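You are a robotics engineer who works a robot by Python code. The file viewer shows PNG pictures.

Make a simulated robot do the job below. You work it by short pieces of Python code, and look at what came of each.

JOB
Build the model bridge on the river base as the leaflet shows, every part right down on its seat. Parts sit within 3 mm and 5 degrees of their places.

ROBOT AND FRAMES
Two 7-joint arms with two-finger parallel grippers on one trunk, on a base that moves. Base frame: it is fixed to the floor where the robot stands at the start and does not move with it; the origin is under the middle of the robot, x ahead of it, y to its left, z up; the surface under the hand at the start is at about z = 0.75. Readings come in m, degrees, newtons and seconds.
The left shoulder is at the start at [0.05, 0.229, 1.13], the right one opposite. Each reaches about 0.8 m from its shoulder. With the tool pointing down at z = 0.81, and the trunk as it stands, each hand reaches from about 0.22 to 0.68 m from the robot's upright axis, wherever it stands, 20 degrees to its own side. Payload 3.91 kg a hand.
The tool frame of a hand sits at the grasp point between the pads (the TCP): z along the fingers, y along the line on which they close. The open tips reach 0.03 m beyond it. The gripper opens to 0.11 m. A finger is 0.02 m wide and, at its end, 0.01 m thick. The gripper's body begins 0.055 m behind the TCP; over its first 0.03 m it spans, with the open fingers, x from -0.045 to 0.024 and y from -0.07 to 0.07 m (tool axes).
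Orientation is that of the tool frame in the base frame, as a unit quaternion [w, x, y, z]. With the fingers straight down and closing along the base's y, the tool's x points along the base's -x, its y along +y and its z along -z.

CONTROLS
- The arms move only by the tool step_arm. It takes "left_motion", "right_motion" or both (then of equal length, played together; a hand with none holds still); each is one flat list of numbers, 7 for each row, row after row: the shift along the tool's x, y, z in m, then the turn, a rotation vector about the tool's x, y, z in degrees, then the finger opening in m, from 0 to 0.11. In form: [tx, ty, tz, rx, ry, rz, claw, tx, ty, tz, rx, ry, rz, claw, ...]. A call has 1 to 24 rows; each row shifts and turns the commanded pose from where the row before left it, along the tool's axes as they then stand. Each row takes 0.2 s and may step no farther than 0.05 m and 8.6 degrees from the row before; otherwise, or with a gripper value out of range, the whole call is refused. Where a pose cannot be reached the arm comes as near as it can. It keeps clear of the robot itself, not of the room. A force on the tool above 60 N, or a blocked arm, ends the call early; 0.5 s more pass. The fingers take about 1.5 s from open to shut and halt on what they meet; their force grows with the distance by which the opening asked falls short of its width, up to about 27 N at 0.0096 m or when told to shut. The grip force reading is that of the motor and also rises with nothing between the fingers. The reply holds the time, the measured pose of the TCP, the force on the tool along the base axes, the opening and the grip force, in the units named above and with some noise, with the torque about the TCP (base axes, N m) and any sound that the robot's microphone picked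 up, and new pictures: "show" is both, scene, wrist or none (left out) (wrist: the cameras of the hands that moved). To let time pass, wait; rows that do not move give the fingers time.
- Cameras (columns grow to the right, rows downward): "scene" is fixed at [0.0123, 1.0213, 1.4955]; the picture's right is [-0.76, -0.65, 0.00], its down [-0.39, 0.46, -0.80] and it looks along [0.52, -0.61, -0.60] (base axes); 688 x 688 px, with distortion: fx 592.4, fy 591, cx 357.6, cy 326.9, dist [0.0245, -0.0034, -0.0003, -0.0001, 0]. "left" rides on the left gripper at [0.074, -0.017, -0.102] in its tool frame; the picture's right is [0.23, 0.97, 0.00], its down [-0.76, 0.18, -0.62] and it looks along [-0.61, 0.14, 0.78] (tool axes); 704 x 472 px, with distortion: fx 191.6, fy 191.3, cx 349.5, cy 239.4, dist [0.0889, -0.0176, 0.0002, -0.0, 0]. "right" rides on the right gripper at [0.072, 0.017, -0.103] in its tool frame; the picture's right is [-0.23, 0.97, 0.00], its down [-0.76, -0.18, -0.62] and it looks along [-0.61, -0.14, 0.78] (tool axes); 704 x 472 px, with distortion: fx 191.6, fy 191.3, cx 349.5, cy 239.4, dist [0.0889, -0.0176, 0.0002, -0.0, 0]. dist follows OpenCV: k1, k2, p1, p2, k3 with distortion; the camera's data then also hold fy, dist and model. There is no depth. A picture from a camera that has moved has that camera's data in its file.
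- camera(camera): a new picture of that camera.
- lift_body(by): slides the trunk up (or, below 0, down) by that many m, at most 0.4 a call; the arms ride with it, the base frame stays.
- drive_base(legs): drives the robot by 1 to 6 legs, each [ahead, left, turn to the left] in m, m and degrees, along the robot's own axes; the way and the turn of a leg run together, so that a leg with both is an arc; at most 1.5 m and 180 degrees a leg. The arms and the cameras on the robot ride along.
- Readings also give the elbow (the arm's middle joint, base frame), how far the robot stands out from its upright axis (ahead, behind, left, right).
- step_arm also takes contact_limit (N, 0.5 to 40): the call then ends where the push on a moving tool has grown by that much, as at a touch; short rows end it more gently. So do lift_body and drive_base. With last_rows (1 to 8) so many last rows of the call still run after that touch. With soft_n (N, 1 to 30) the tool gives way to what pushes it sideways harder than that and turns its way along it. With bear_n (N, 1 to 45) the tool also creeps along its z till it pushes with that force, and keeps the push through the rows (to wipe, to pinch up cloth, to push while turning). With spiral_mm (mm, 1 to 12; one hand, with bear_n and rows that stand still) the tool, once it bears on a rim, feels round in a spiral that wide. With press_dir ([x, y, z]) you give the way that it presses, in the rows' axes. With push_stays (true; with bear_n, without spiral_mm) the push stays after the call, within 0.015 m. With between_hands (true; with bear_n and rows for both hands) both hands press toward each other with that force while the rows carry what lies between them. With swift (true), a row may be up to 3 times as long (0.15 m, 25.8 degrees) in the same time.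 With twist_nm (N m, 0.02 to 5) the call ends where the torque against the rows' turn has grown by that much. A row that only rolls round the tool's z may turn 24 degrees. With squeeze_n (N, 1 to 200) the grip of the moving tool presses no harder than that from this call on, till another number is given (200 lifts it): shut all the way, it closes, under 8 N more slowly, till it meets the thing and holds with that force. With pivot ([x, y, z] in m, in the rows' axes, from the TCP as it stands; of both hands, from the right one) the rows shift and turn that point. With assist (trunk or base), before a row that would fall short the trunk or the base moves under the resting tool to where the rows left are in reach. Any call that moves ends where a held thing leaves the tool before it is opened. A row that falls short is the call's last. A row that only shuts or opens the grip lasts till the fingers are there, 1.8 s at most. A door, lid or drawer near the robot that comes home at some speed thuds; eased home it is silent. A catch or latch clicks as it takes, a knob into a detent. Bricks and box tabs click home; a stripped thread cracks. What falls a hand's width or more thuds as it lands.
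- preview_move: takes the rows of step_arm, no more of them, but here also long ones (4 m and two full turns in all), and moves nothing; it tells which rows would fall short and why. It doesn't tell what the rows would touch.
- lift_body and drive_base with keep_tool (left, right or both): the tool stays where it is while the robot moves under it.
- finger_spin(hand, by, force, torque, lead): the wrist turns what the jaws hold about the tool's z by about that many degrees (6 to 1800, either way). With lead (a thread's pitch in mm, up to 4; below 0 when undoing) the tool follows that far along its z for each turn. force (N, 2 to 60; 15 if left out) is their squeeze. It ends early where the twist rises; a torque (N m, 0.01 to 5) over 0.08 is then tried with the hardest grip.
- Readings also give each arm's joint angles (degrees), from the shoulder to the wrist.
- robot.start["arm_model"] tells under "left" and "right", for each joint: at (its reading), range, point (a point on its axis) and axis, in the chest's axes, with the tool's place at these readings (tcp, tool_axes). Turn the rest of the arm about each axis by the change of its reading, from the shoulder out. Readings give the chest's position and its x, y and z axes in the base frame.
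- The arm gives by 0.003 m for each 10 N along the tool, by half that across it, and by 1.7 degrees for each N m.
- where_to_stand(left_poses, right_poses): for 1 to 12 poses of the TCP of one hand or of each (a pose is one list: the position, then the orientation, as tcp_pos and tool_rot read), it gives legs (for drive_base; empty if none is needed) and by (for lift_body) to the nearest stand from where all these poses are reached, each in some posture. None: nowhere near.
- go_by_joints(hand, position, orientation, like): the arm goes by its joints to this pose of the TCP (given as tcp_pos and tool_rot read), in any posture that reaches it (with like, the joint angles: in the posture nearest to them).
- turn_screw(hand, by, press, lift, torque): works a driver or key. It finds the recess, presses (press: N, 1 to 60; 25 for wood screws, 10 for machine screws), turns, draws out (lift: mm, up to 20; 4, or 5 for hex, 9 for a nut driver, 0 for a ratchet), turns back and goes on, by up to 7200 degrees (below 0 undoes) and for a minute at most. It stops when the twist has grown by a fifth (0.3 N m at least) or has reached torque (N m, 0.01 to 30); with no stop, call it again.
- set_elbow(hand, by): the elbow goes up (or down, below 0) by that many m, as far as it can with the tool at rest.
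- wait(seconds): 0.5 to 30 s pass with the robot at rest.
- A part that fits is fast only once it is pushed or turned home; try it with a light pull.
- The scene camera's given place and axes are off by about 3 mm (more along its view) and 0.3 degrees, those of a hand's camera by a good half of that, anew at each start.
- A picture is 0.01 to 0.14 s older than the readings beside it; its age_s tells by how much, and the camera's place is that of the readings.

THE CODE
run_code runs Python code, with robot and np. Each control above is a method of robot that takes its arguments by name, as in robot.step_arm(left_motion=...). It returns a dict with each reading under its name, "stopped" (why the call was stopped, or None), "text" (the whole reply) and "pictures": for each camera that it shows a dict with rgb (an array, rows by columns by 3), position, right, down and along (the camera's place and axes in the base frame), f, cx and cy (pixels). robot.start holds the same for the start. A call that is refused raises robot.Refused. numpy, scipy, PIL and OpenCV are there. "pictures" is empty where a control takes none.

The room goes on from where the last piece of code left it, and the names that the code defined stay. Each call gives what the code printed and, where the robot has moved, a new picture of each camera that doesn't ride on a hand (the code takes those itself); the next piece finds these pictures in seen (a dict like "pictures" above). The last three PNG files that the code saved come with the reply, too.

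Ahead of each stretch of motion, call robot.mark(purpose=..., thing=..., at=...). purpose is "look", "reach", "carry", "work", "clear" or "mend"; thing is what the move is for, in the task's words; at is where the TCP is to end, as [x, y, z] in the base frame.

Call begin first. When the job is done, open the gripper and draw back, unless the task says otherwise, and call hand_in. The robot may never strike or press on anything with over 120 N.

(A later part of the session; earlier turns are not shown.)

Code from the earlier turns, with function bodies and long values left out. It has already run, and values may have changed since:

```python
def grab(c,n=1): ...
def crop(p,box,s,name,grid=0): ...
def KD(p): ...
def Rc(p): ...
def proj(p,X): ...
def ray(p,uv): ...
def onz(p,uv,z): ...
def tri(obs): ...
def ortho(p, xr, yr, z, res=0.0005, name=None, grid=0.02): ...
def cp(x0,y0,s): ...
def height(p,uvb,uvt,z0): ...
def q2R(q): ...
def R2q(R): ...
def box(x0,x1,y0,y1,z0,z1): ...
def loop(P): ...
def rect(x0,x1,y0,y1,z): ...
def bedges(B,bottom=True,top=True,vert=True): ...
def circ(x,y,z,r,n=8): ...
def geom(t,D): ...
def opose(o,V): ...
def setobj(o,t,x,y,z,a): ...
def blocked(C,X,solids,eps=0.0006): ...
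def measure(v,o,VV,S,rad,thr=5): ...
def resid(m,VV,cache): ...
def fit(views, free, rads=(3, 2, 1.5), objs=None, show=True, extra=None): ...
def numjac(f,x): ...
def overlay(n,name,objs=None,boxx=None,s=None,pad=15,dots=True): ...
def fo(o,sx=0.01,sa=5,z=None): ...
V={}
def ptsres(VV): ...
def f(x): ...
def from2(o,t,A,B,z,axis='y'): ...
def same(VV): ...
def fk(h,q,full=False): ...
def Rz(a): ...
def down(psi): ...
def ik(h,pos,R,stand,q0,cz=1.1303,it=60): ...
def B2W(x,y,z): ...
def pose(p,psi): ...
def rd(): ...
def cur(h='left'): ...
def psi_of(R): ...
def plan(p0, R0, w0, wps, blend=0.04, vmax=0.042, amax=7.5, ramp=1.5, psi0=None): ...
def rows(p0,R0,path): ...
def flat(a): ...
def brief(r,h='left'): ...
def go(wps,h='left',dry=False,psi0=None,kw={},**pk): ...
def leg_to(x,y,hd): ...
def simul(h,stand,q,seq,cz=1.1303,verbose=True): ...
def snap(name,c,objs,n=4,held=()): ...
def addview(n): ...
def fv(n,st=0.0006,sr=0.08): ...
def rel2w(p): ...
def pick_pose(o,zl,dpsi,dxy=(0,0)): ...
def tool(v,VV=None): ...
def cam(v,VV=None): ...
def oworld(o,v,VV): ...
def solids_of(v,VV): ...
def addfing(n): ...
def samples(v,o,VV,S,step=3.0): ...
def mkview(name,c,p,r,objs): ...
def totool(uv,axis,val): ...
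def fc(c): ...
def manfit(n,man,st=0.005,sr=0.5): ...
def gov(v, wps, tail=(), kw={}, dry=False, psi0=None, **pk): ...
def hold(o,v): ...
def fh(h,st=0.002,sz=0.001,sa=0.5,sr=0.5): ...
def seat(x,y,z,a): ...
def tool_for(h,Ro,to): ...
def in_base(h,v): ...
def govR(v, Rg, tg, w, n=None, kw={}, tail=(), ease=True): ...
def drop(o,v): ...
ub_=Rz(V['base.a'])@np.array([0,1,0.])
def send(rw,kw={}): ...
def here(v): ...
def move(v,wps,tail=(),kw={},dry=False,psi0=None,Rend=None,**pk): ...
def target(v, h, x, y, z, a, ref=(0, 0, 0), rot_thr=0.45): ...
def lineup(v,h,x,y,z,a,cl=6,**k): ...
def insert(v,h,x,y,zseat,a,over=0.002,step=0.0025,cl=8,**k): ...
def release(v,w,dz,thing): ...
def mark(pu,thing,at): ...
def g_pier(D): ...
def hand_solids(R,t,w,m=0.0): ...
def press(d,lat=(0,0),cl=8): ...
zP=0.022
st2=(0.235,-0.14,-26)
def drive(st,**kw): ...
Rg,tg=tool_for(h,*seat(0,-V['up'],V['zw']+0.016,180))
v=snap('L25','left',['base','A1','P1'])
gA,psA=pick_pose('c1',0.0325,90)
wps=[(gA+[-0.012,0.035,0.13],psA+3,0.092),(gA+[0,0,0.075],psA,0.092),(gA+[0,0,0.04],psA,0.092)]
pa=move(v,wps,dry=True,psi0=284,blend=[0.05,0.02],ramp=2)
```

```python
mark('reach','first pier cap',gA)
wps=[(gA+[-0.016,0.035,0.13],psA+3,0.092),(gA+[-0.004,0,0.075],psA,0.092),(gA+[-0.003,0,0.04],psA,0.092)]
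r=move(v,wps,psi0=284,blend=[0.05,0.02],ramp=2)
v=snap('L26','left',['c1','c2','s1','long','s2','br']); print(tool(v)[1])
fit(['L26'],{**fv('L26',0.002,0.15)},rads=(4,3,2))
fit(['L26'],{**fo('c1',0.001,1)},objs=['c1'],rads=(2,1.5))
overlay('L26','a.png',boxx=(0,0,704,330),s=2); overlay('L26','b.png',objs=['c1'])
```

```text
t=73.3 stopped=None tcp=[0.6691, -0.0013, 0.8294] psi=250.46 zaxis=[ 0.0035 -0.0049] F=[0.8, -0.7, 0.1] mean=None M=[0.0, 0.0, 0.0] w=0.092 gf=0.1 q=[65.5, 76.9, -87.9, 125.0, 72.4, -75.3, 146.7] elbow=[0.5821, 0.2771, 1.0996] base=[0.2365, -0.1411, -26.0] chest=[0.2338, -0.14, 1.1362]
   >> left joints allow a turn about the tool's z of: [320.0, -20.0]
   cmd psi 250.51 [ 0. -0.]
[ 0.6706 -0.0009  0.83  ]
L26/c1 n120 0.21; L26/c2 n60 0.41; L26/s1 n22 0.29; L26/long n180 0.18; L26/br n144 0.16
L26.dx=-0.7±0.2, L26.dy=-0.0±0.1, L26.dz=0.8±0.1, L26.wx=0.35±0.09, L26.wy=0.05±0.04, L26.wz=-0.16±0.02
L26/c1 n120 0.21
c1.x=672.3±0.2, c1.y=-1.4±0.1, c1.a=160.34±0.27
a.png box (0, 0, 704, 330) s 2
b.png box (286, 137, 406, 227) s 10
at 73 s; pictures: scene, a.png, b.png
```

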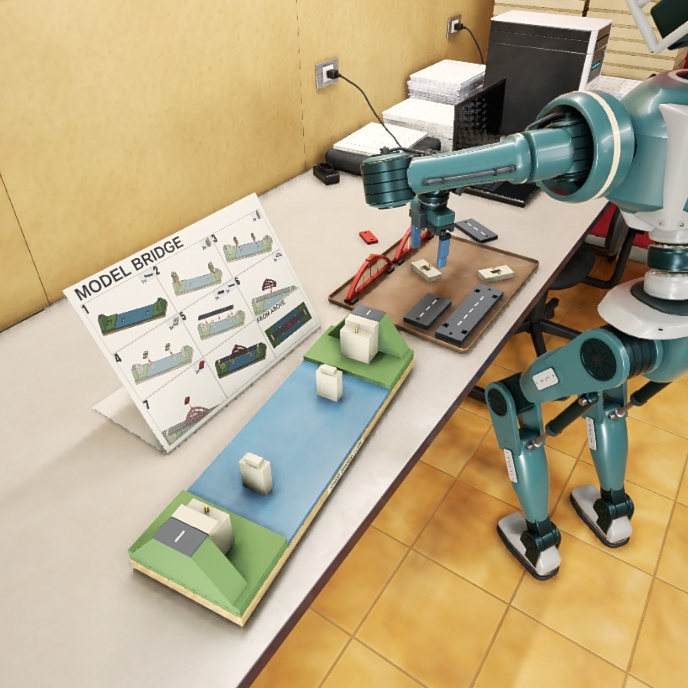

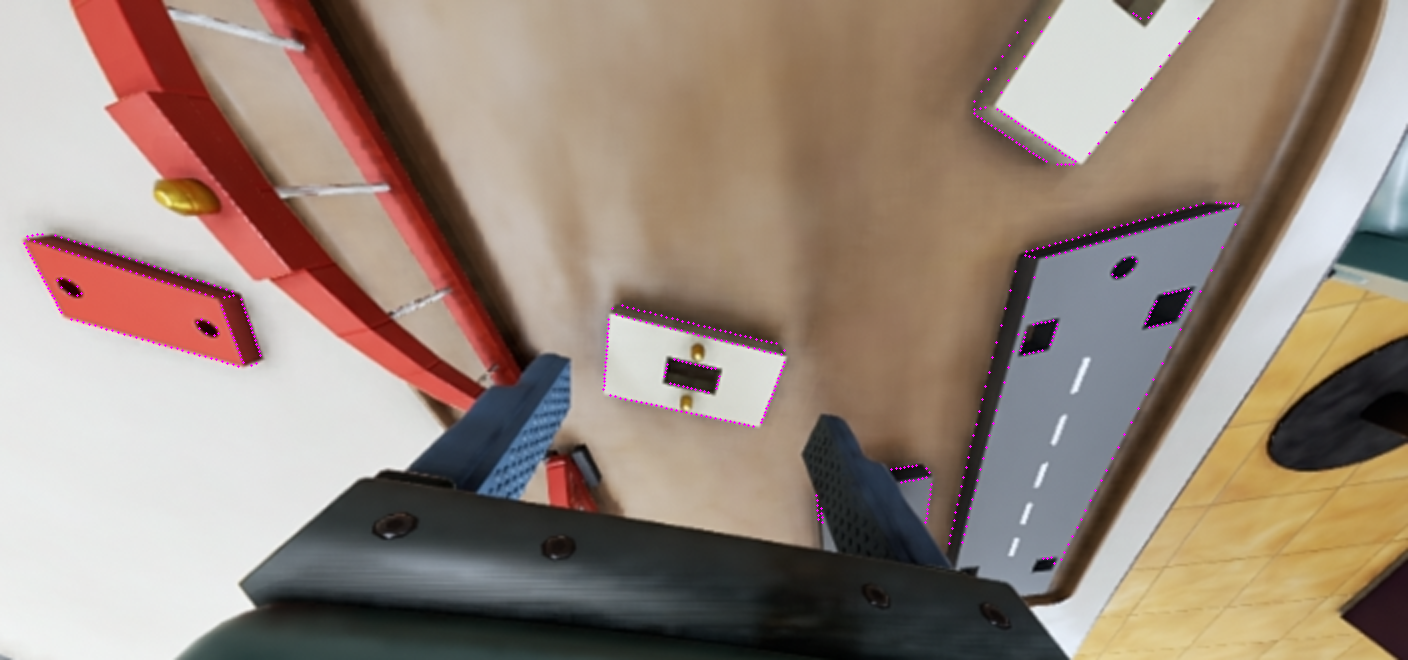

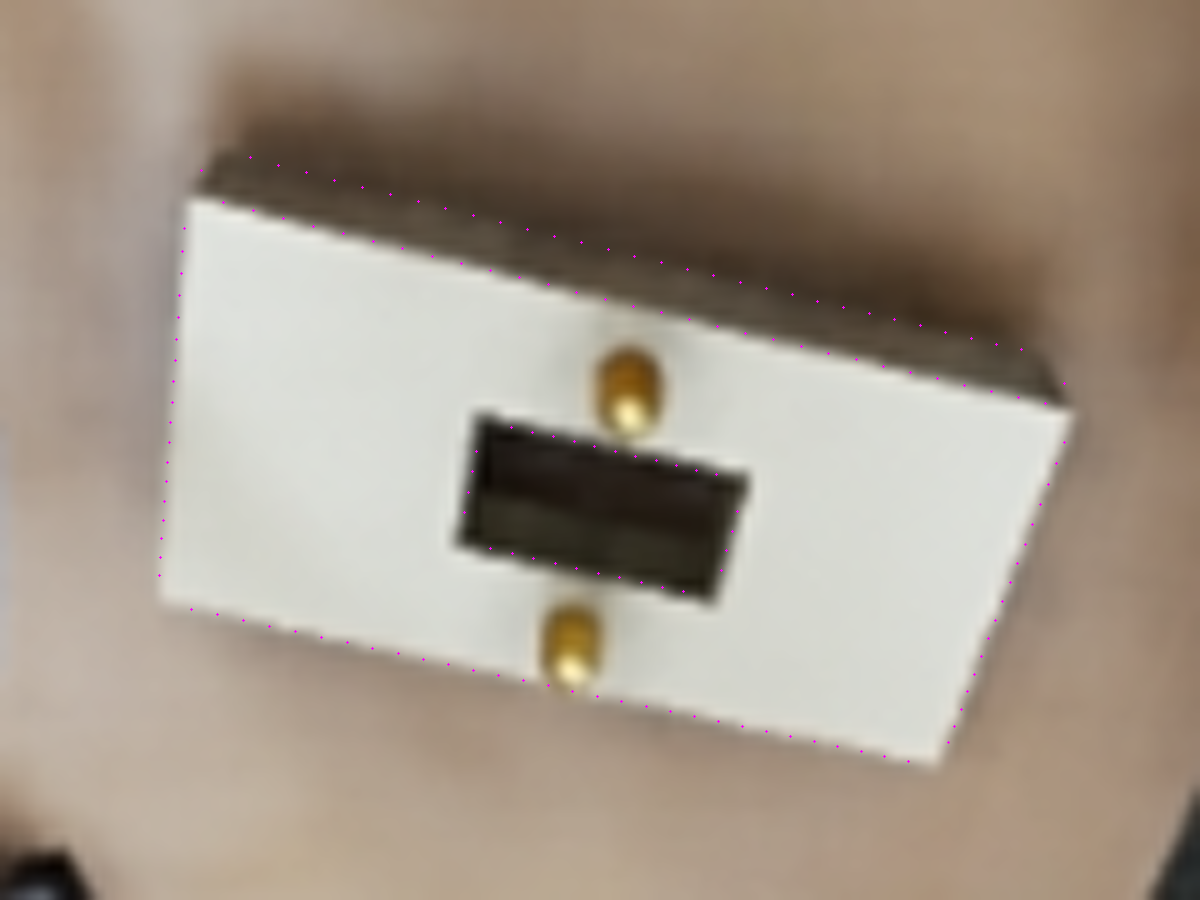

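```python
fit(['L26','L14','L15'],{'cx':0.001,'cy':0.001,'ch':0.001,'csx':0.001,'csy':0.001,**fo('c1',0.001,1),**fo('c2',0.001,1)},objs=['c1','c2'],rads=(2,1.5))
gA,psA=pick_pose('c1',0.0325,90); print(gA,psA)
r=move(v,[(gA+[0,0,0.028],psA,0.09),(gA,psA,0.088)],tail=[0.058],vmax=0.018,blend=0.008)
v=snap('L27','left',['c1','c2','s1','long','br'])
fit(['L27'],fv('L27',0.001,0.15),rads=(3,2))
h=hold('c1',v); fit(['L27'],fh(h),objs=[h],rads=(2,1.5))
overlay('L27','b.png',objs=[h],pad=25); print(tool(v))
```

```text
L26/c1 n123 0.13; L26/c2 n61 0.19; L14/c1 n71 0.13; L14/c2 n174 0.09; L15/c1 n106 0.13; L15/c2 n46 0.17
cx=38.0±0.1, cy=18.0±0.0, ch=13.2±0.1, csx=12.4±0.1, csy=6.3±0.1, c1.x=672.3±0.1, c1.y=-1.4±0.1, c1.a=160.31±0.20, c2.x=539.6±0.1, c2.y=-96.6±0.1, c2.a=60.72±0.13
[ 0.6723 -0.0014  0.7888] 250.31392522791302
t=75.1 stopped=None tcp=[0.6729, -0.0028, 0.7878] psi=250.62 zaxis=[ 0.0023 -0.0033] F=[-0.3, 0.0, -0.4] mean=None M=[0.03, 0.0, 0.02] w=0.0756 gf=26.4 q=[61.5, 74.4, -89.5, 121.2, 68.5, -71.1, 146.8] elbow=[0.5865, 0.2662, 1.0828] base=[0.2365, -0.1411, -26.0] chest=[0.2327, -0.1409, 1.1307]
   >> left joints allow a turn about the tool's z of: [320.0, -20.0]
   cmd psi 250.31 [0. 0.]
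L27/c1 n126 0.22; L27/c2 n68 0.26; L27/s1 n20 0.61; L27/long n174 0.18; L27/br n53 0.32
L27.dx=-0.6±0.1, L27.dy=1.0±0.1, L27.dz=0.5±0.1, L27.wx=0.22±0.08, L27.wy=-0.08±0.04, L27.wz=-0.07±0.03
L27/hc1 n127 0.12
hc1.x=0.3±0.2, hc1.y=-0.0±0.1, hc1.z=32.6±0.4, hc1.a=90.12±0.27, hc1.r=179.97±0.39, hc1.p=0.18±0.42
b.png box (268, 144, 430, 263) s 8
(array([[-0.3323, -0.9432,  0.0045],
       [-0.9432,  0.3323, -0.0003],
       [-0.0012, -0.0044, -1.    ]]), array([ 0.6725, -0.0012,  0.7885]))
at 75 s; pictures: scene, b.png
```

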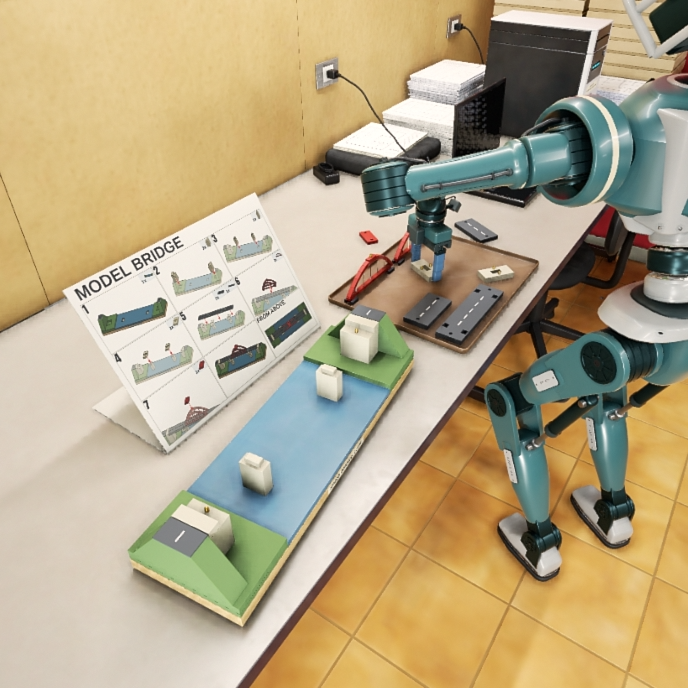

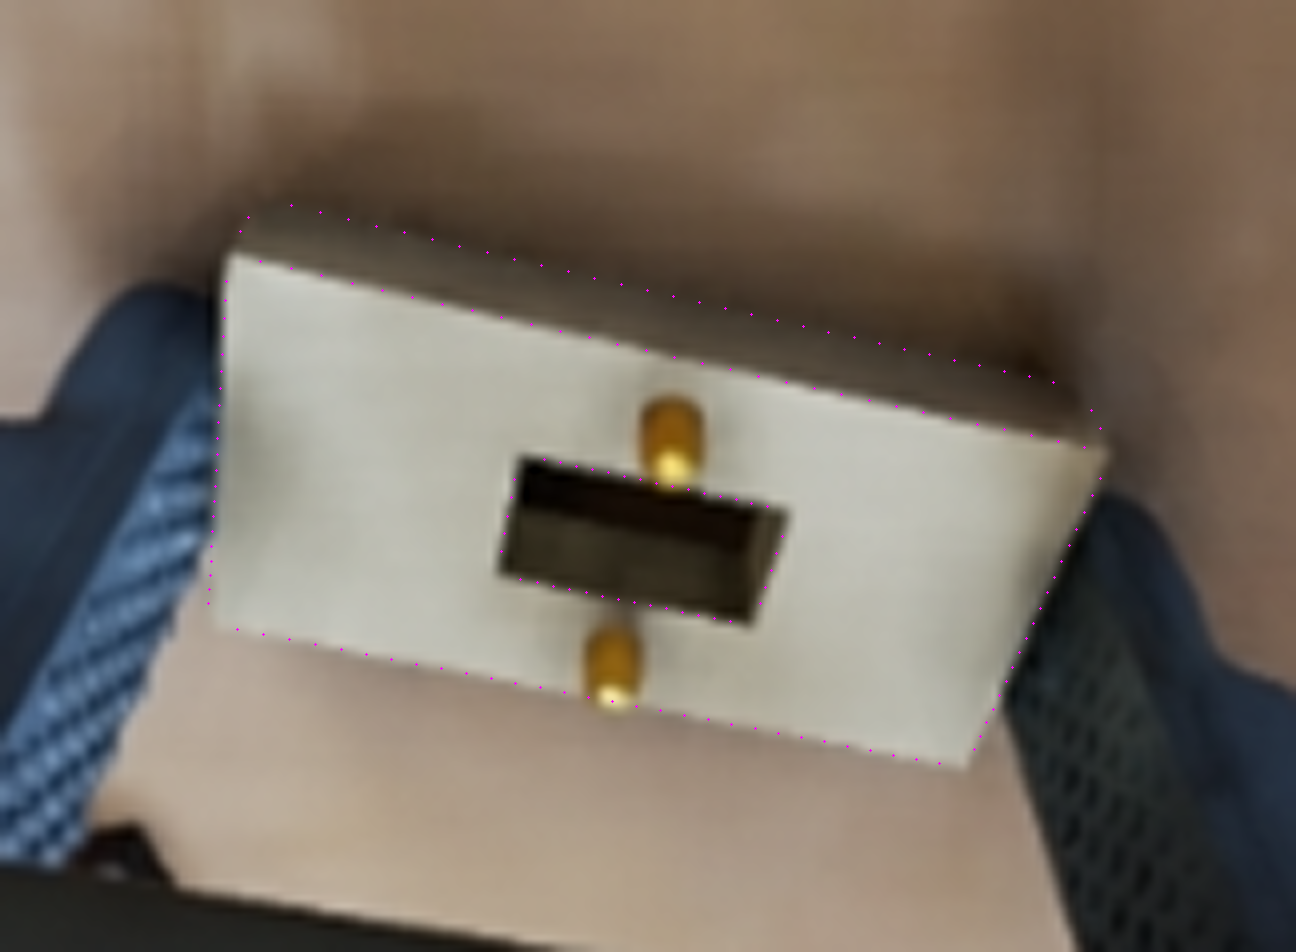

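```python
st3=(0.18,0.07,-12)
q0=np.array(rd()['left_joint angles']); p0=here(v)
q1=simul('left',st2,q0,[('up',np.r_[p0[:2]+[-0.005,0.01],0.925],250)])
T,RT=fk('left',q1); print('after drive',Rz(st3[2])@T+[st3[0],st3[1],1.13])
zc=0.0215+V['ph']
seq=[('capLh',B2W(0,.1095,.173),284),('capL',B2W(0,.1095,zc+.0325),284),('up',B2W(0,.1095,.173),284),('c2h',[.54,-.097,.92],151),('c2',[.54,-.097,.789],151),('c2h',[.54,-.097,.92],151),
('capRh',B2W(0,-.1095,.173),104),('capR',B2W(0,-.1095,zc+.0325),104),('up',B2W(0,-.1095,.173),104),('s1h',[.573,.13,.92],97),('s1',[.573,.13,.789],97),('s1h',[.573,.13,.92],97),
('spanLh',B2W(0,.168,.173),104),('spanL',B2W(0,.168,.131),104),('up',B2W(0,.168,.173),104),('longh',[.4995,.0756,.92],97),('long',[.4995,.0756,.789],97),('longh',[.4995,.0756,.92],97),('mid',B2W(0,0,.131),104)]
q=simul('left',st3,q1,seq)
```

```text
up       q=[ 76.  83. -78. 131.  87. -89. 144.] err=0.0 elbow=[0.57 0.29 1.12]
after drive [0.5636 0.319  0.9247]
capLh    q=[ 75. 119. -87.  91.  97. -80.  87.] err=0.0 elbow=[0.21 0.58 1.17]
capL     q=[ 76. 117. -97.  89.  97. -70.  87.] err=0.0 elbow=[0.22 0.59 1.16]
up       q=[ 75. 119. -87.  91.  97. -80.  87.] err=0.0 elbow=[0.21 0.58 1.17]
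c2h      q=[ 82.   0. -85.  89.  82. -95.  71.] err=0.0 elbow=[0.57 0.2  1.09]
c2       q=[ 70.  -1. -95.  82.  71. -83.  68.] err=0.0 elbow=[0.56 0.2  1.02]
c2h      q=[ 82.   0. -85.  89.  82. -95.  71.] err=0.0 elbow=[0.57 0.2  1.09]
capRh    q=[ 77. 109. -83. 123.  90. -83. -49.] err=0.0 elbow=[0.26 0.59 1.15]
capR     q=[ 73. 106. -91. 122.  85. -73. -48.] err=0.0 elbow=[0.28 0.59 1.15]
up       q=[ 77. 109. -83. 123.  90. -83. -49.] err=0.0 elbow=[0.26 0.59 1.15]
s1h      q=[ 80.  43. -82. 121.  84. -94.   6.] err=0.0 elbow=[0.55 0.43 1.09]
s1       q=[ 67.  42. -92. 114.  67. -81.   3.] err=0.0 elbow=[0.54 0.42 1.03]
s1h      q=[ 80.  43. -82. 121.  84. -94.   6.] err=0.0 elbow=[0.55 0.43 1.09]
spanLh   q=[  77.  117.  -89.   77.   98.  -81. -104.] err=0.0 elbow=[0.22 0.59 1.16]
spanL    q=[  78.  115.  -97.   76.   99.  -74. -105.] err=0.0 elbow=[0.23 0.59 1.15]
up       q=[  77.  117.  -89.   77.   98.  -81. -104.] err=0.0 elbow=[0.22 0.59 1.16]
longh    q=[ 75.  30. -80. 128.  81. -99.  24.] err=8.9 elbow=[0.57 0.36 1.06]
long     q=[ 63.  31. -93. 120.  61. -87.  19.] err=0.0 elbow=[0.55 0.37 1.  ]
longh    q=[  75.   30.  -80.  128.   81. -100.   24.] err=0.0 elbow=[0.57 0.36 1.06]
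mid      q=[ 65. 116. -87. 109.  94. -68. -71.] err=0.0 elbow=[0.23 0.59 1.18]
at 75 s; pictures: none, as the robot has not moved
```

```python
st3=(0.17,0.07,-12)
Rs,ts=tool_for('hc1',*seat(0,V['up'],zc,180)); mark('carry','first pier cap',ts)
r=move(v,[(p0+[-0.002,0,0.05],250.3,0.058),(np.r_[p0[:2]+[-0.005,0.01],0.928],252,0.058)],ramp=2)
if not r['stopped']: r=drive(st3)
v=snap('L28','left',['base','A1','s1','long'],held=['hc1'])
fit(['L28'],{**fv('L28',0.002,0.15),**fh('hc1',0.0007,0.0005,0.4,0.4)},rads=(4,3,2))
overlay('L28','a.png',boxx=(0,0,704,330),s=2)
ztop=V['P2.z']-V['base.z']+V['ph']+V['th']+V['tch']; print('tenon top',ztop)
Rg,tg=tool_for('hc1',*seat(0,V['up'],ztop+0.012,180)); print(tg,psi_of(Rg))
wps=[(np.r_[(tg-0.02*ub_)[:2],0.928],psi_of(Rg),0.058),(tg,psi_of(Rg),0.058)]
pa=move(v,wps,dry=True,blend=0.04,ramp=2.5,Rend=Rg); print(np.array([np.r_[p,psi_of(R)] for p,R,w in pa]))
```

```text
t=76.7 stopped=None tcp=[0.667, 0.0087, 0.9272] psi=252.02 zaxis=[ 0.004  -0.0021] F=[0.5, 0.4, 0.1] mean=None M=[-0.02, 0.0, -0.01] w=0.0756 gf=26.2 q=[74.0, 82.3, -75.7, 130.6, 87.3, -90.1, 145.9] elbow=[0.5639, 0.2896, 1.1175] base=[0.2365, -0.1411, -26.0] chest=[0.2326, -0.1408, 1.1307]
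   >> left joints allow a turn about the tool's z of: [310.0, -20.0]
   cmd psi 252.00 [0. 0.]
[-0.1319, 0.1784, 14.0]
t=79.0 stopped=None tcp=[0.5525, 0.3205, 0.9271] psi=265.95 zaxis=[ 0.0057 -0.0002] F=[-0.1, -0.2, 0.4] mean=None M=[0.02, 0.03, 0.03] w=0.0756 gf=26.8 q=[73.9, 82.2, -75.7, 130.7, 87.1, -90.1, 146.1] elbow=[0.3835, 0.5716, 1.118] base=[0.1696, 0.0713, -12.1] chest=[0.1675, 0.0712, 1.1298]
   cmd psi 265.90
L28/base n113 0.17; L28/A1 n22 0.18; L28/hc1 n142 0.12
L28.dx=-2.5±0.4, L28.dy=-0.1±0.4, L28.dz=-0.3±0.6, L28.wx=0.06±0.13, L28.wy=0.09±0.14, L28.wz=0.01±0.10, hc1.x=0.3±0.2, hc1.y=-0.1±0.1, hc1.z=32.6±0.3, hc1.a=90.18±0.25, hc1.r=179.97±0.34, hc1.p=0.20±0.36
a.png box (0, 0, 704, 330) s 2
tenon top 0.09457725385177641
[0.4839 0.69   0.8911] 284.3436570170622
12 rows; every row is in reach
[[  0.5512   0.3286   0.9279 266.3239]
 [  0.5468   0.3527   0.9279 267.5957]
 [  0.5395   0.3929   0.928  269.7153]
 [  0.5321   0.4332   0.928  271.8349]
 [  0.5248   0.4734   0.928  273.9545]
 [  0.5174   0.5137   0.928  276.0741]
 [  0.5101   0.5539   0.928  278.1937]
 [  0.5027   0.5941   0.928  280.3133]
 [  0.4954   0.6344   0.928  282.4318]
 [  0.488    0.6728   0.9183 284.1872]
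 [  0.4848   0.6862   0.8983 284.3437]
 [  0.4839   0.69     0.8911 284.3437]]
at 79 s; pictures: scene, a.png
```

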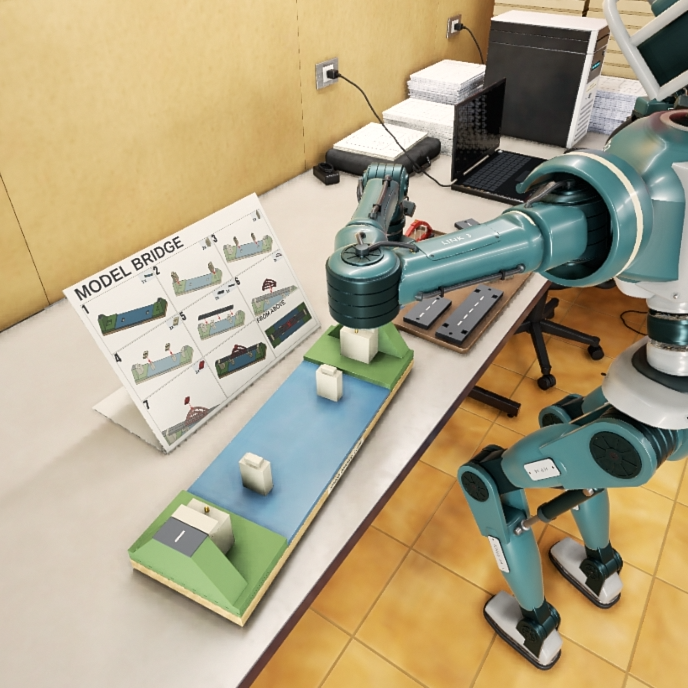

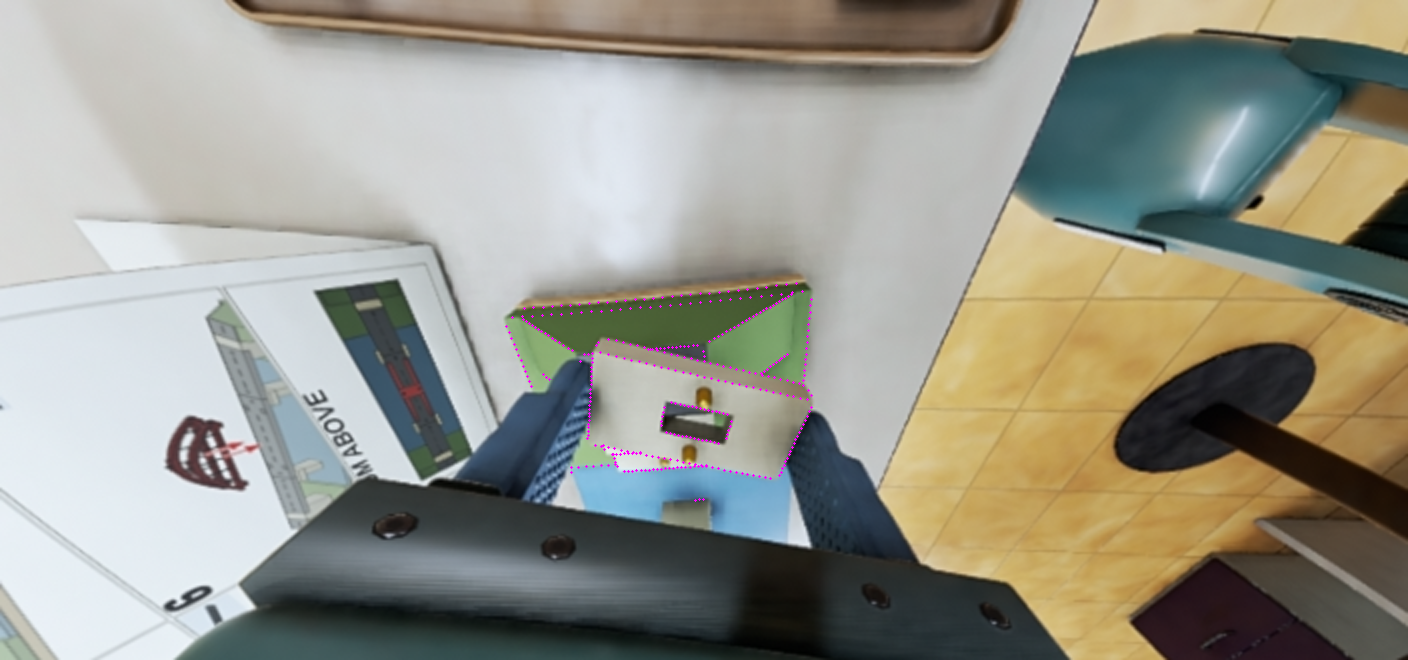

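```python
_geom=geom
def geom(t,D):
    S,E=_geom(t,D)
    if t=='base': E=np.r_[E,[[[-D['bW'],-D['ub'],D['zw']],[-D['bW'],D['ub'],D['zw']]]]]
    return S,E
r=move(v,wps,blend=0.04,ramp=2.5,Rend=Rg)
v=snap('L29','left',['base','A2','P2','P1'],held=['hc1']); print(tool(v)[1],tg)
fit(['L29'],{**fv('L29',0.002,0.15),**fh('hc1',0.0005,0.0005,0.3,0.3)},rads=(4,3,2,1.5))
print(in_base('hc1',v),'target',in_base('P2',v),ztop)
overlay('L29','a.png',boxx=(150,0,600,310),s=3); overlay('L29','b.png',boxx=(290,140,410,250),s=9)
```

```text
t=81.9 stopped=None tcp=[0.4836, 0.6901, 0.8902] psi=284.38 zaxis=[0.0109 0.0042] F=[-0.3, 0.0, 0.1] mean=None M=[0.06, -0.02, -0.01] w=0.0756 gf=27.4 q=[70.9, 116.3, -90.4, 89.2, 98.9, -72.1, 87.8] elbow=[0.2167, 0.5904, 1.1659] base=[0.1694, 0.0716, -12.0] chest=[0.1676, 0.0724, 1.1268]
   >> left joints allow a turn about the tool's z of: [260.0, -80.0]
   cmd psi 284.34 [0.0036 0.0003]
[0.4855 0.6922 0.8903] [0.4839 0.69   0.8911]
L29/base n54 0.15; L29/A2 n4 0.20; L29/P2 n24 0.34; L29/hc1 n143 0.12
L29.dx=-1.1±0.4, L29.dy=-2.2±0.4, L29.dz=0.4±0.6, L29.wx=-0.04±0.14, L29.wy=0.03±0.14, L29.wz=0.00±0.13, hc1.x=0.3±0.2, hc1.y=-0.0±0.1, hc1.z=32.5±0.3, hc1.a=90.14±0.21, hc1.r=179.92±0.27, hc1.p=0.19±0.27
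(array([  0.67, 109.41, 106.17]), array([  -0.13,    0.42, -179.96])) target (array([  0.27, 109.78,  21.61]), array([   0. ,    0. , -179.9])) 0.09457725385177641
a.png box (150, 0, 600, 310) s 3
b.png box (290, 140, 410, 250) s 9
at 82 s; pictures: scene, a.png, b.png
```

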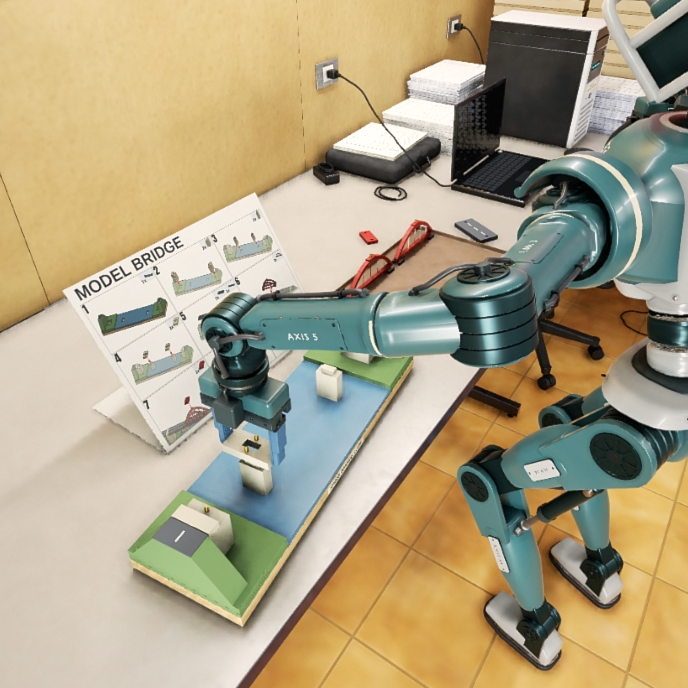

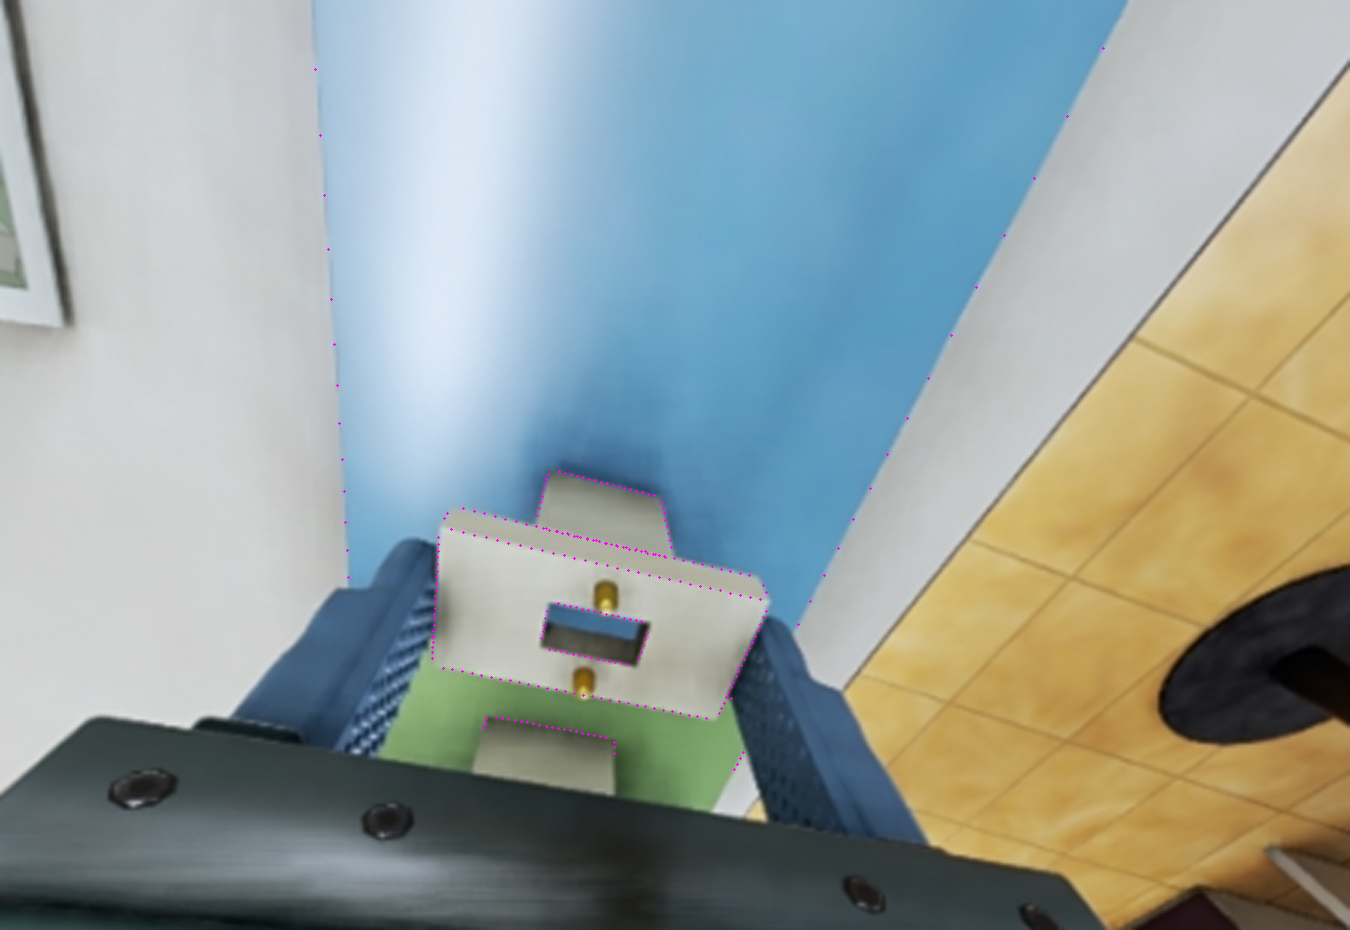

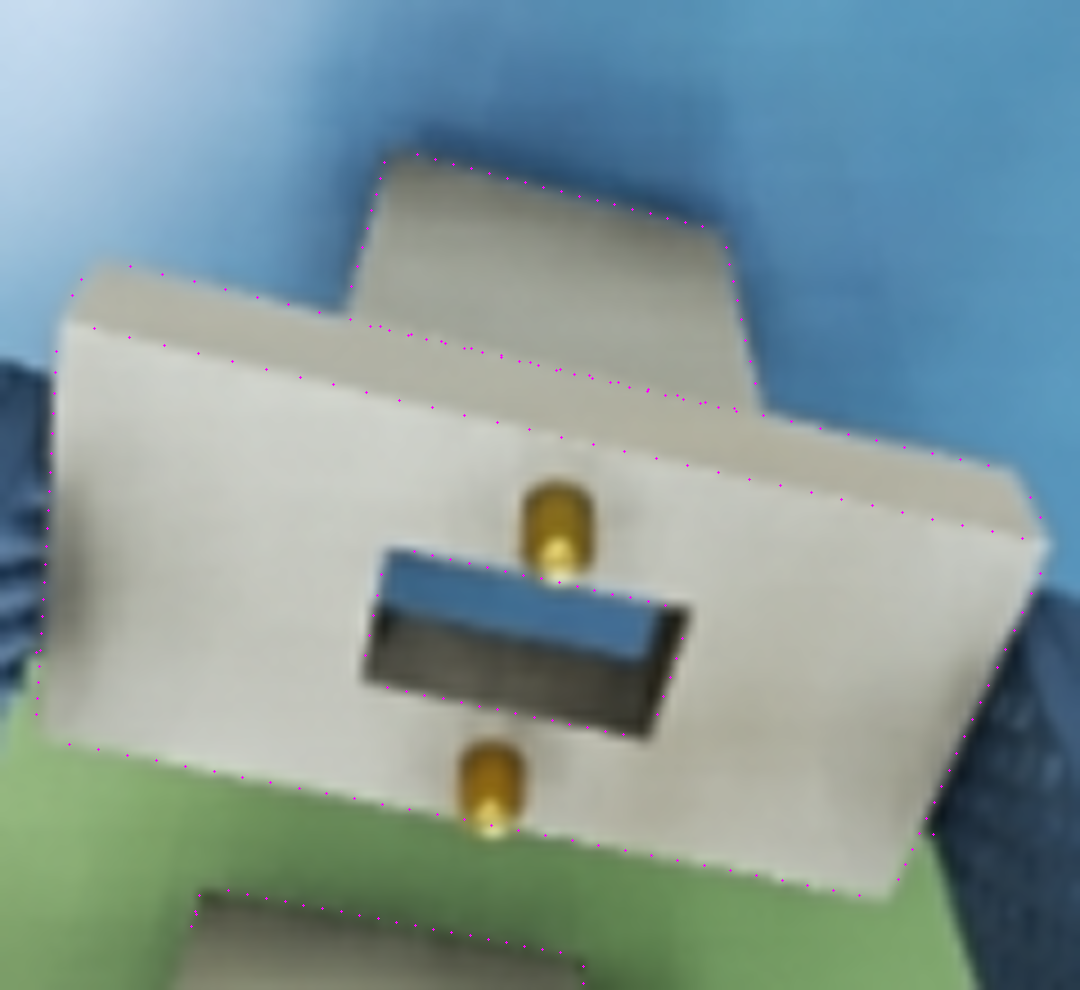

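```python
zc=0.0843
r=insert(v,'hc1',0.0002,0.1097,zc,180,step=0.003,over=0.0025)
v=snap('L30','left',['base','A2','P2','P1'],held=['hc1'])
fit(['L30'],{**fv('L30',0.002,0.15),**fh('hc1',0.0005,0.0005,0.3,0.3)},rads=(3,2,1.5))
print(in_base('hc1',v),'target',zc)
overlay('L30','b.png',boxx=(280,130,420,270),s=7,dots=False)
s=grab('scene',4); crop(s,(215,405,305,505),9,'a.png')
```

```text
shift [ -0.5   0.2 -24.4] turn [0. 0. 0.]
t=84.2 stopped=None tcp=[0.4842, 0.6898, 0.8681] psi=284.38 zaxis=[0.0093 0.0054] F=[0.1, -0.5, 6.6] mean=[-0.71, -0.24, 6.99] M=[-0.03, 0.13, 0.0] w=0.0756 gf=27.1 q=[73.2, 114.9, -95.5, 88.3, 98.1, -69.2, 87.9] elbow=[0.2173, 0.5919, 1.1609] base=[0.1694, 0.0717, -12.0] chest=[0.1667, 0.0718, 1.13]
   >> left joints allow a turn about the tool's z of: [260.0, -80.0]
   cmd psi 284.34 [0.0036 0.0003]
L30/base n54 0.18; L30/P2 n9 0.46; L30/hc1 n144 0.11
L30.dx=-0.7±0.4, L30.dy=0.3±0.5, L30.dz=0.7±0.5, L30.wx=0.03±0.14, L30.wy=0.02±0.14, L30.wz=0.01±0.13, hc1.x=0.4±0.2, hc1.y=-0.0±0.1, hc1.z=32.6±0.3, hc1.a=90.13±0.20, hc1.r=179.89±0.27, hc1.p=0.21±0.27
(array([ -0.35, 110.52,  85.5 ]), array([  -0.24,    0.31, -179.89])) target 0.0843
b.png box (280, 130, 420, 270) s 7
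at 84 s; pictures: scene, b.png, a.png
```

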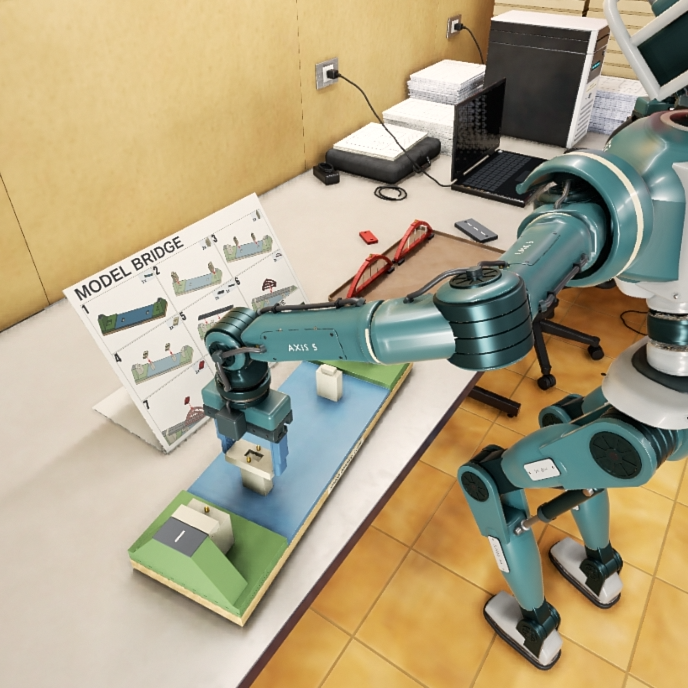

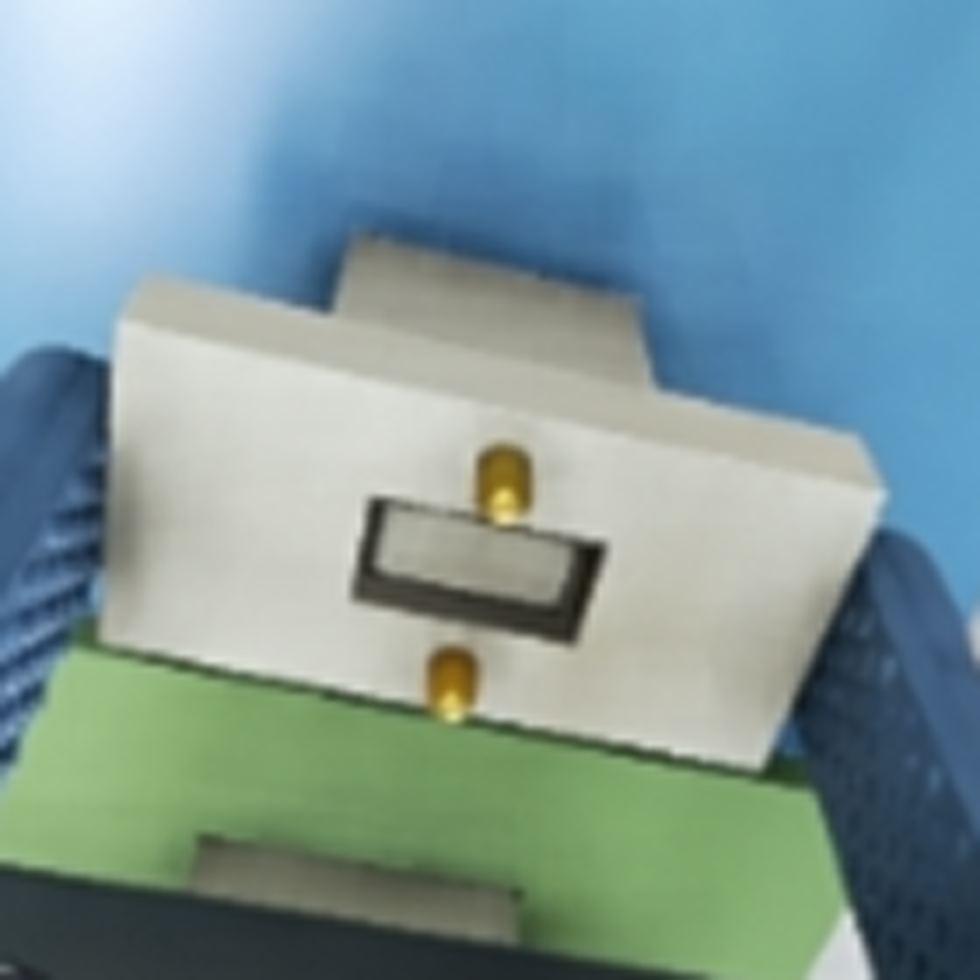

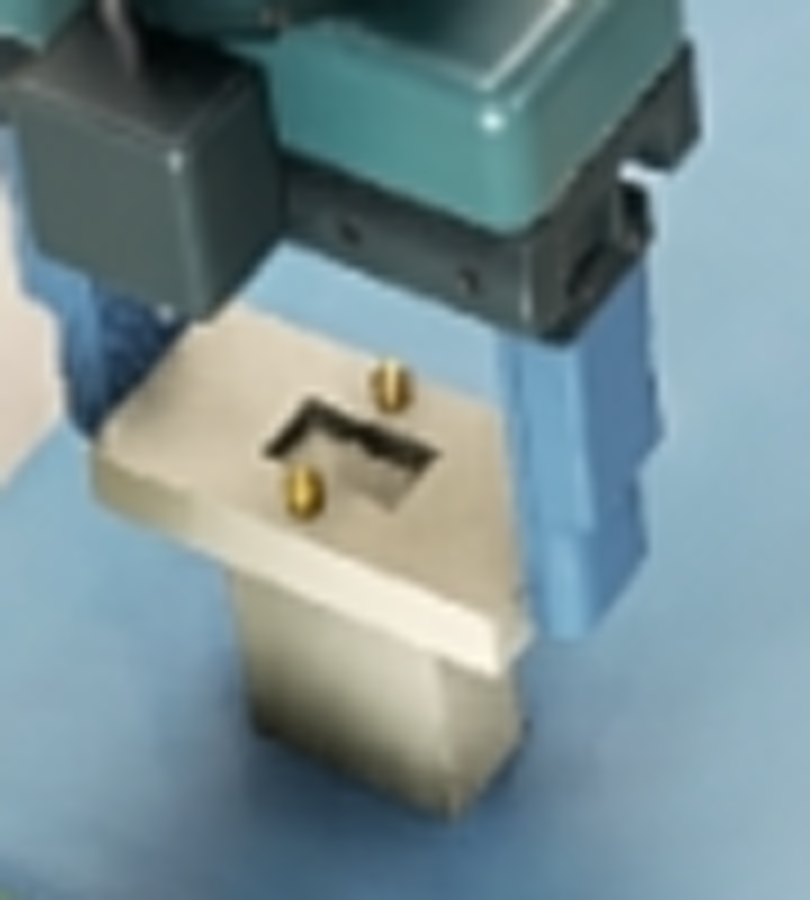

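```python
drop('c1',v)
r=release(v,0.092,0.05,'first pier cap')
v=snap('L31','left',['base','A2','P2','c1'])
fit(['L31'],{**fv('L31',0.0015,0.12),**fo('c1',0.001,0.5,0.001)},rads=(3,2,1.5)); print(in_base('c1',v))
gA,psA=pick_pose('c2',0.0325,90); print(gA,psA)
wps=[(np.array([0.57,0.30,0.92]),220,0.094),(gA+[0.006,0.05,0.125],psA+5,0.094),(gA+[0,0,0.075],psA,0.094),(gA+[0,0,0.04],psA,0.094)]
pa=move(v,wps,dry=True,psi0=284,blend=[0.15,0.05,0.02],ramp=2,vmax=0.046,amax=8.2); print(np.array([np.r_[p,psi_of(R)] for p,R,w in pa]))
```

```text
t=86.0 stopped=None tcp=[0.482, 0.6894, 0.9166] psi=284.38 zaxis=[0.0109 0.0042] F=[-0.1, 0.8, -0.1] mean=None M=[-0.04, -0.01, 0.02] w=0.0926 gf=0.1 q=[72.3, 117.5, -86.9, 90.1, 98.2, -76.8, 88.1] elbow=[0.2034, 0.5859, 1.1717] base=[0.1694, 0.0716, -12.0] chest=[0.167, 0.0723, 1.1299]
   >> left joints allow a turn about the tool's z of: [260.0, -80.0]
   cmd psi 284.34 [0.0036 0.0003]
L31/base n115 0.11; L31/A2 n10 0.12; L31/P2 n5 0.20; L31/c1 n122 0.10
L31.dx=-1.4±0.4, L31.dy=-1.4±0.4, L31.dz=-0.1±0.6, L31.wx=-0.05±0.11, L31.wy=0.02±0.11, L31.wz=0.01±0.09, c1.x=483.9±0.3, c1.y=689.4±0.3, c1.a=-165.68±0.25, c1.z=837.2±0.6
(array([ -0.3 , 109.26,  85.24]), array([   0.  ,    0.  , -179.85]))
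[ 0.5396 -0.0966  0.7888] 150.7185702415268
21 rows; every row is in reach
[[  0.4863   0.6779   0.9167 282.5333]
 [  0.4935   0.6451   0.917  277.1023]
 [  0.5032   0.6014   0.9174 269.861 ]
 [  0.5129   0.5576   0.9178 262.6196]
 [  0.5226   0.5138   0.9181 255.3783]
 [  0.5323   0.4701   0.9185 248.1369]
 [  0.5418   0.4262   0.9189 240.8717]
 [  0.5497   0.3821   0.9191 233.4423]
 [  0.5557   0.3377   0.9191 225.8272]
 [  0.5597   0.293    0.919  218.0374]
 [  0.5617   0.2483   0.9186 210.0939]
 [  0.5618   0.204    0.9181 202.1026]
 [  0.5601   0.1604   0.9175 194.1114]
 [  0.5571   0.1173   0.9167 186.1202]
 [  0.5541   0.0742   0.9159 178.1289]
 [  0.551    0.0311   0.9152 170.1377]
 [  0.548   -0.0123   0.9137 162.1477]
 [  0.5444  -0.0549   0.9013 155.2614]
 [  0.5406  -0.0879   0.8716 151.5872]
 [  0.5396  -0.0966   0.84   150.7186]
 [  0.5396  -0.0966   0.8288 150.7186]]
at 86 s; pictures: scene
```

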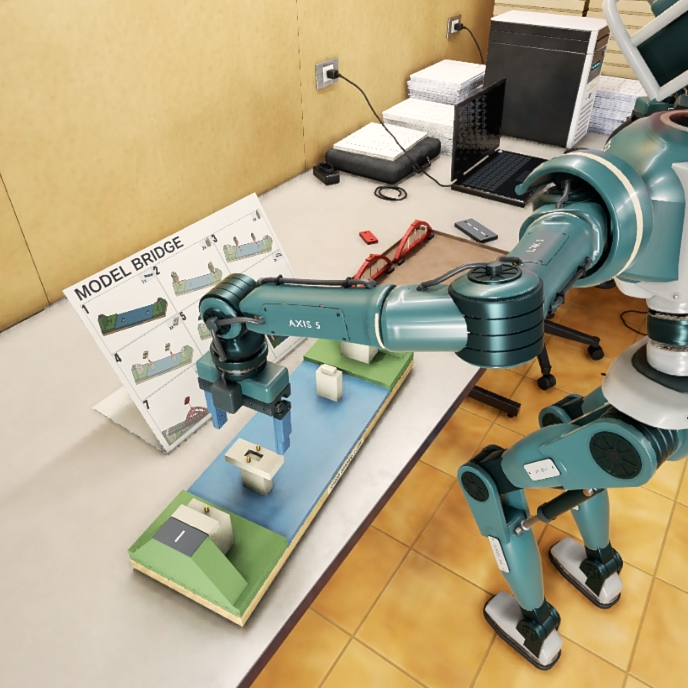

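```python
mark('reach','second pier cap',gA)
r=move(v,wps,psi0=284,blend=[0.15,0.05,0.02],ramp=2,vmax=0.046,amax=8.2)
v=snap('L32','left',['c2','s1','long','s2']); print(tool(v)[1])
fit(['L32'],{**fv('L32',0.002,0.15)},rads=(5,3,2))
fit(['L32'],{**fo('c2',0.001,1)},objs=['c2'],rads=(2,1.5))
overlay('L32','a.png',boxx=(0,0,704,330),s=2)
```

```text
t=90.7 stopped=None tcp=[0.5409, -0.0959, 0.8285] psi=150.56 zaxis=[0.0063 0.0004] F=[-0.3, -0.7, -0.2] mean=None M=[0.02, -0.04, 0.04] w=0.0933 gf=0.0 q=[73.4, -0.1, -90.8, 83.0, 73.2, -87.3, 66.0] elbow=[0.5507, 0.2068, 1.0374] base=[0.1694, 0.0717, -12.0] chest=[0.1665, 0.072, 1.126]
   >> left joints allow a turn about the tool's z of: [240.0, -110.0]
   cmd psi 150.72 [0. 0.]
[ 0.5413 -0.095   0.8286]
L32/c2 n126 0.11; L32/s1 n101 0.14; L32/long n133 0.23
L32.dx=0.6±0.2, L32.dy=-0.6±0.1, L32.dz=0.3±0.2, L32.wx=0.10±0.08, L32.wy=-0.05±0.13, L32.wz=0.10±0.05
L32/c2 n126 0.10
c2.x=539.6±0.1, c2.y=-96.6±0.1, c2.a=60.57±0.23
a.png box (0, 0, 704, 330) s 2
at 91 s; pictures: scene, a.png
```

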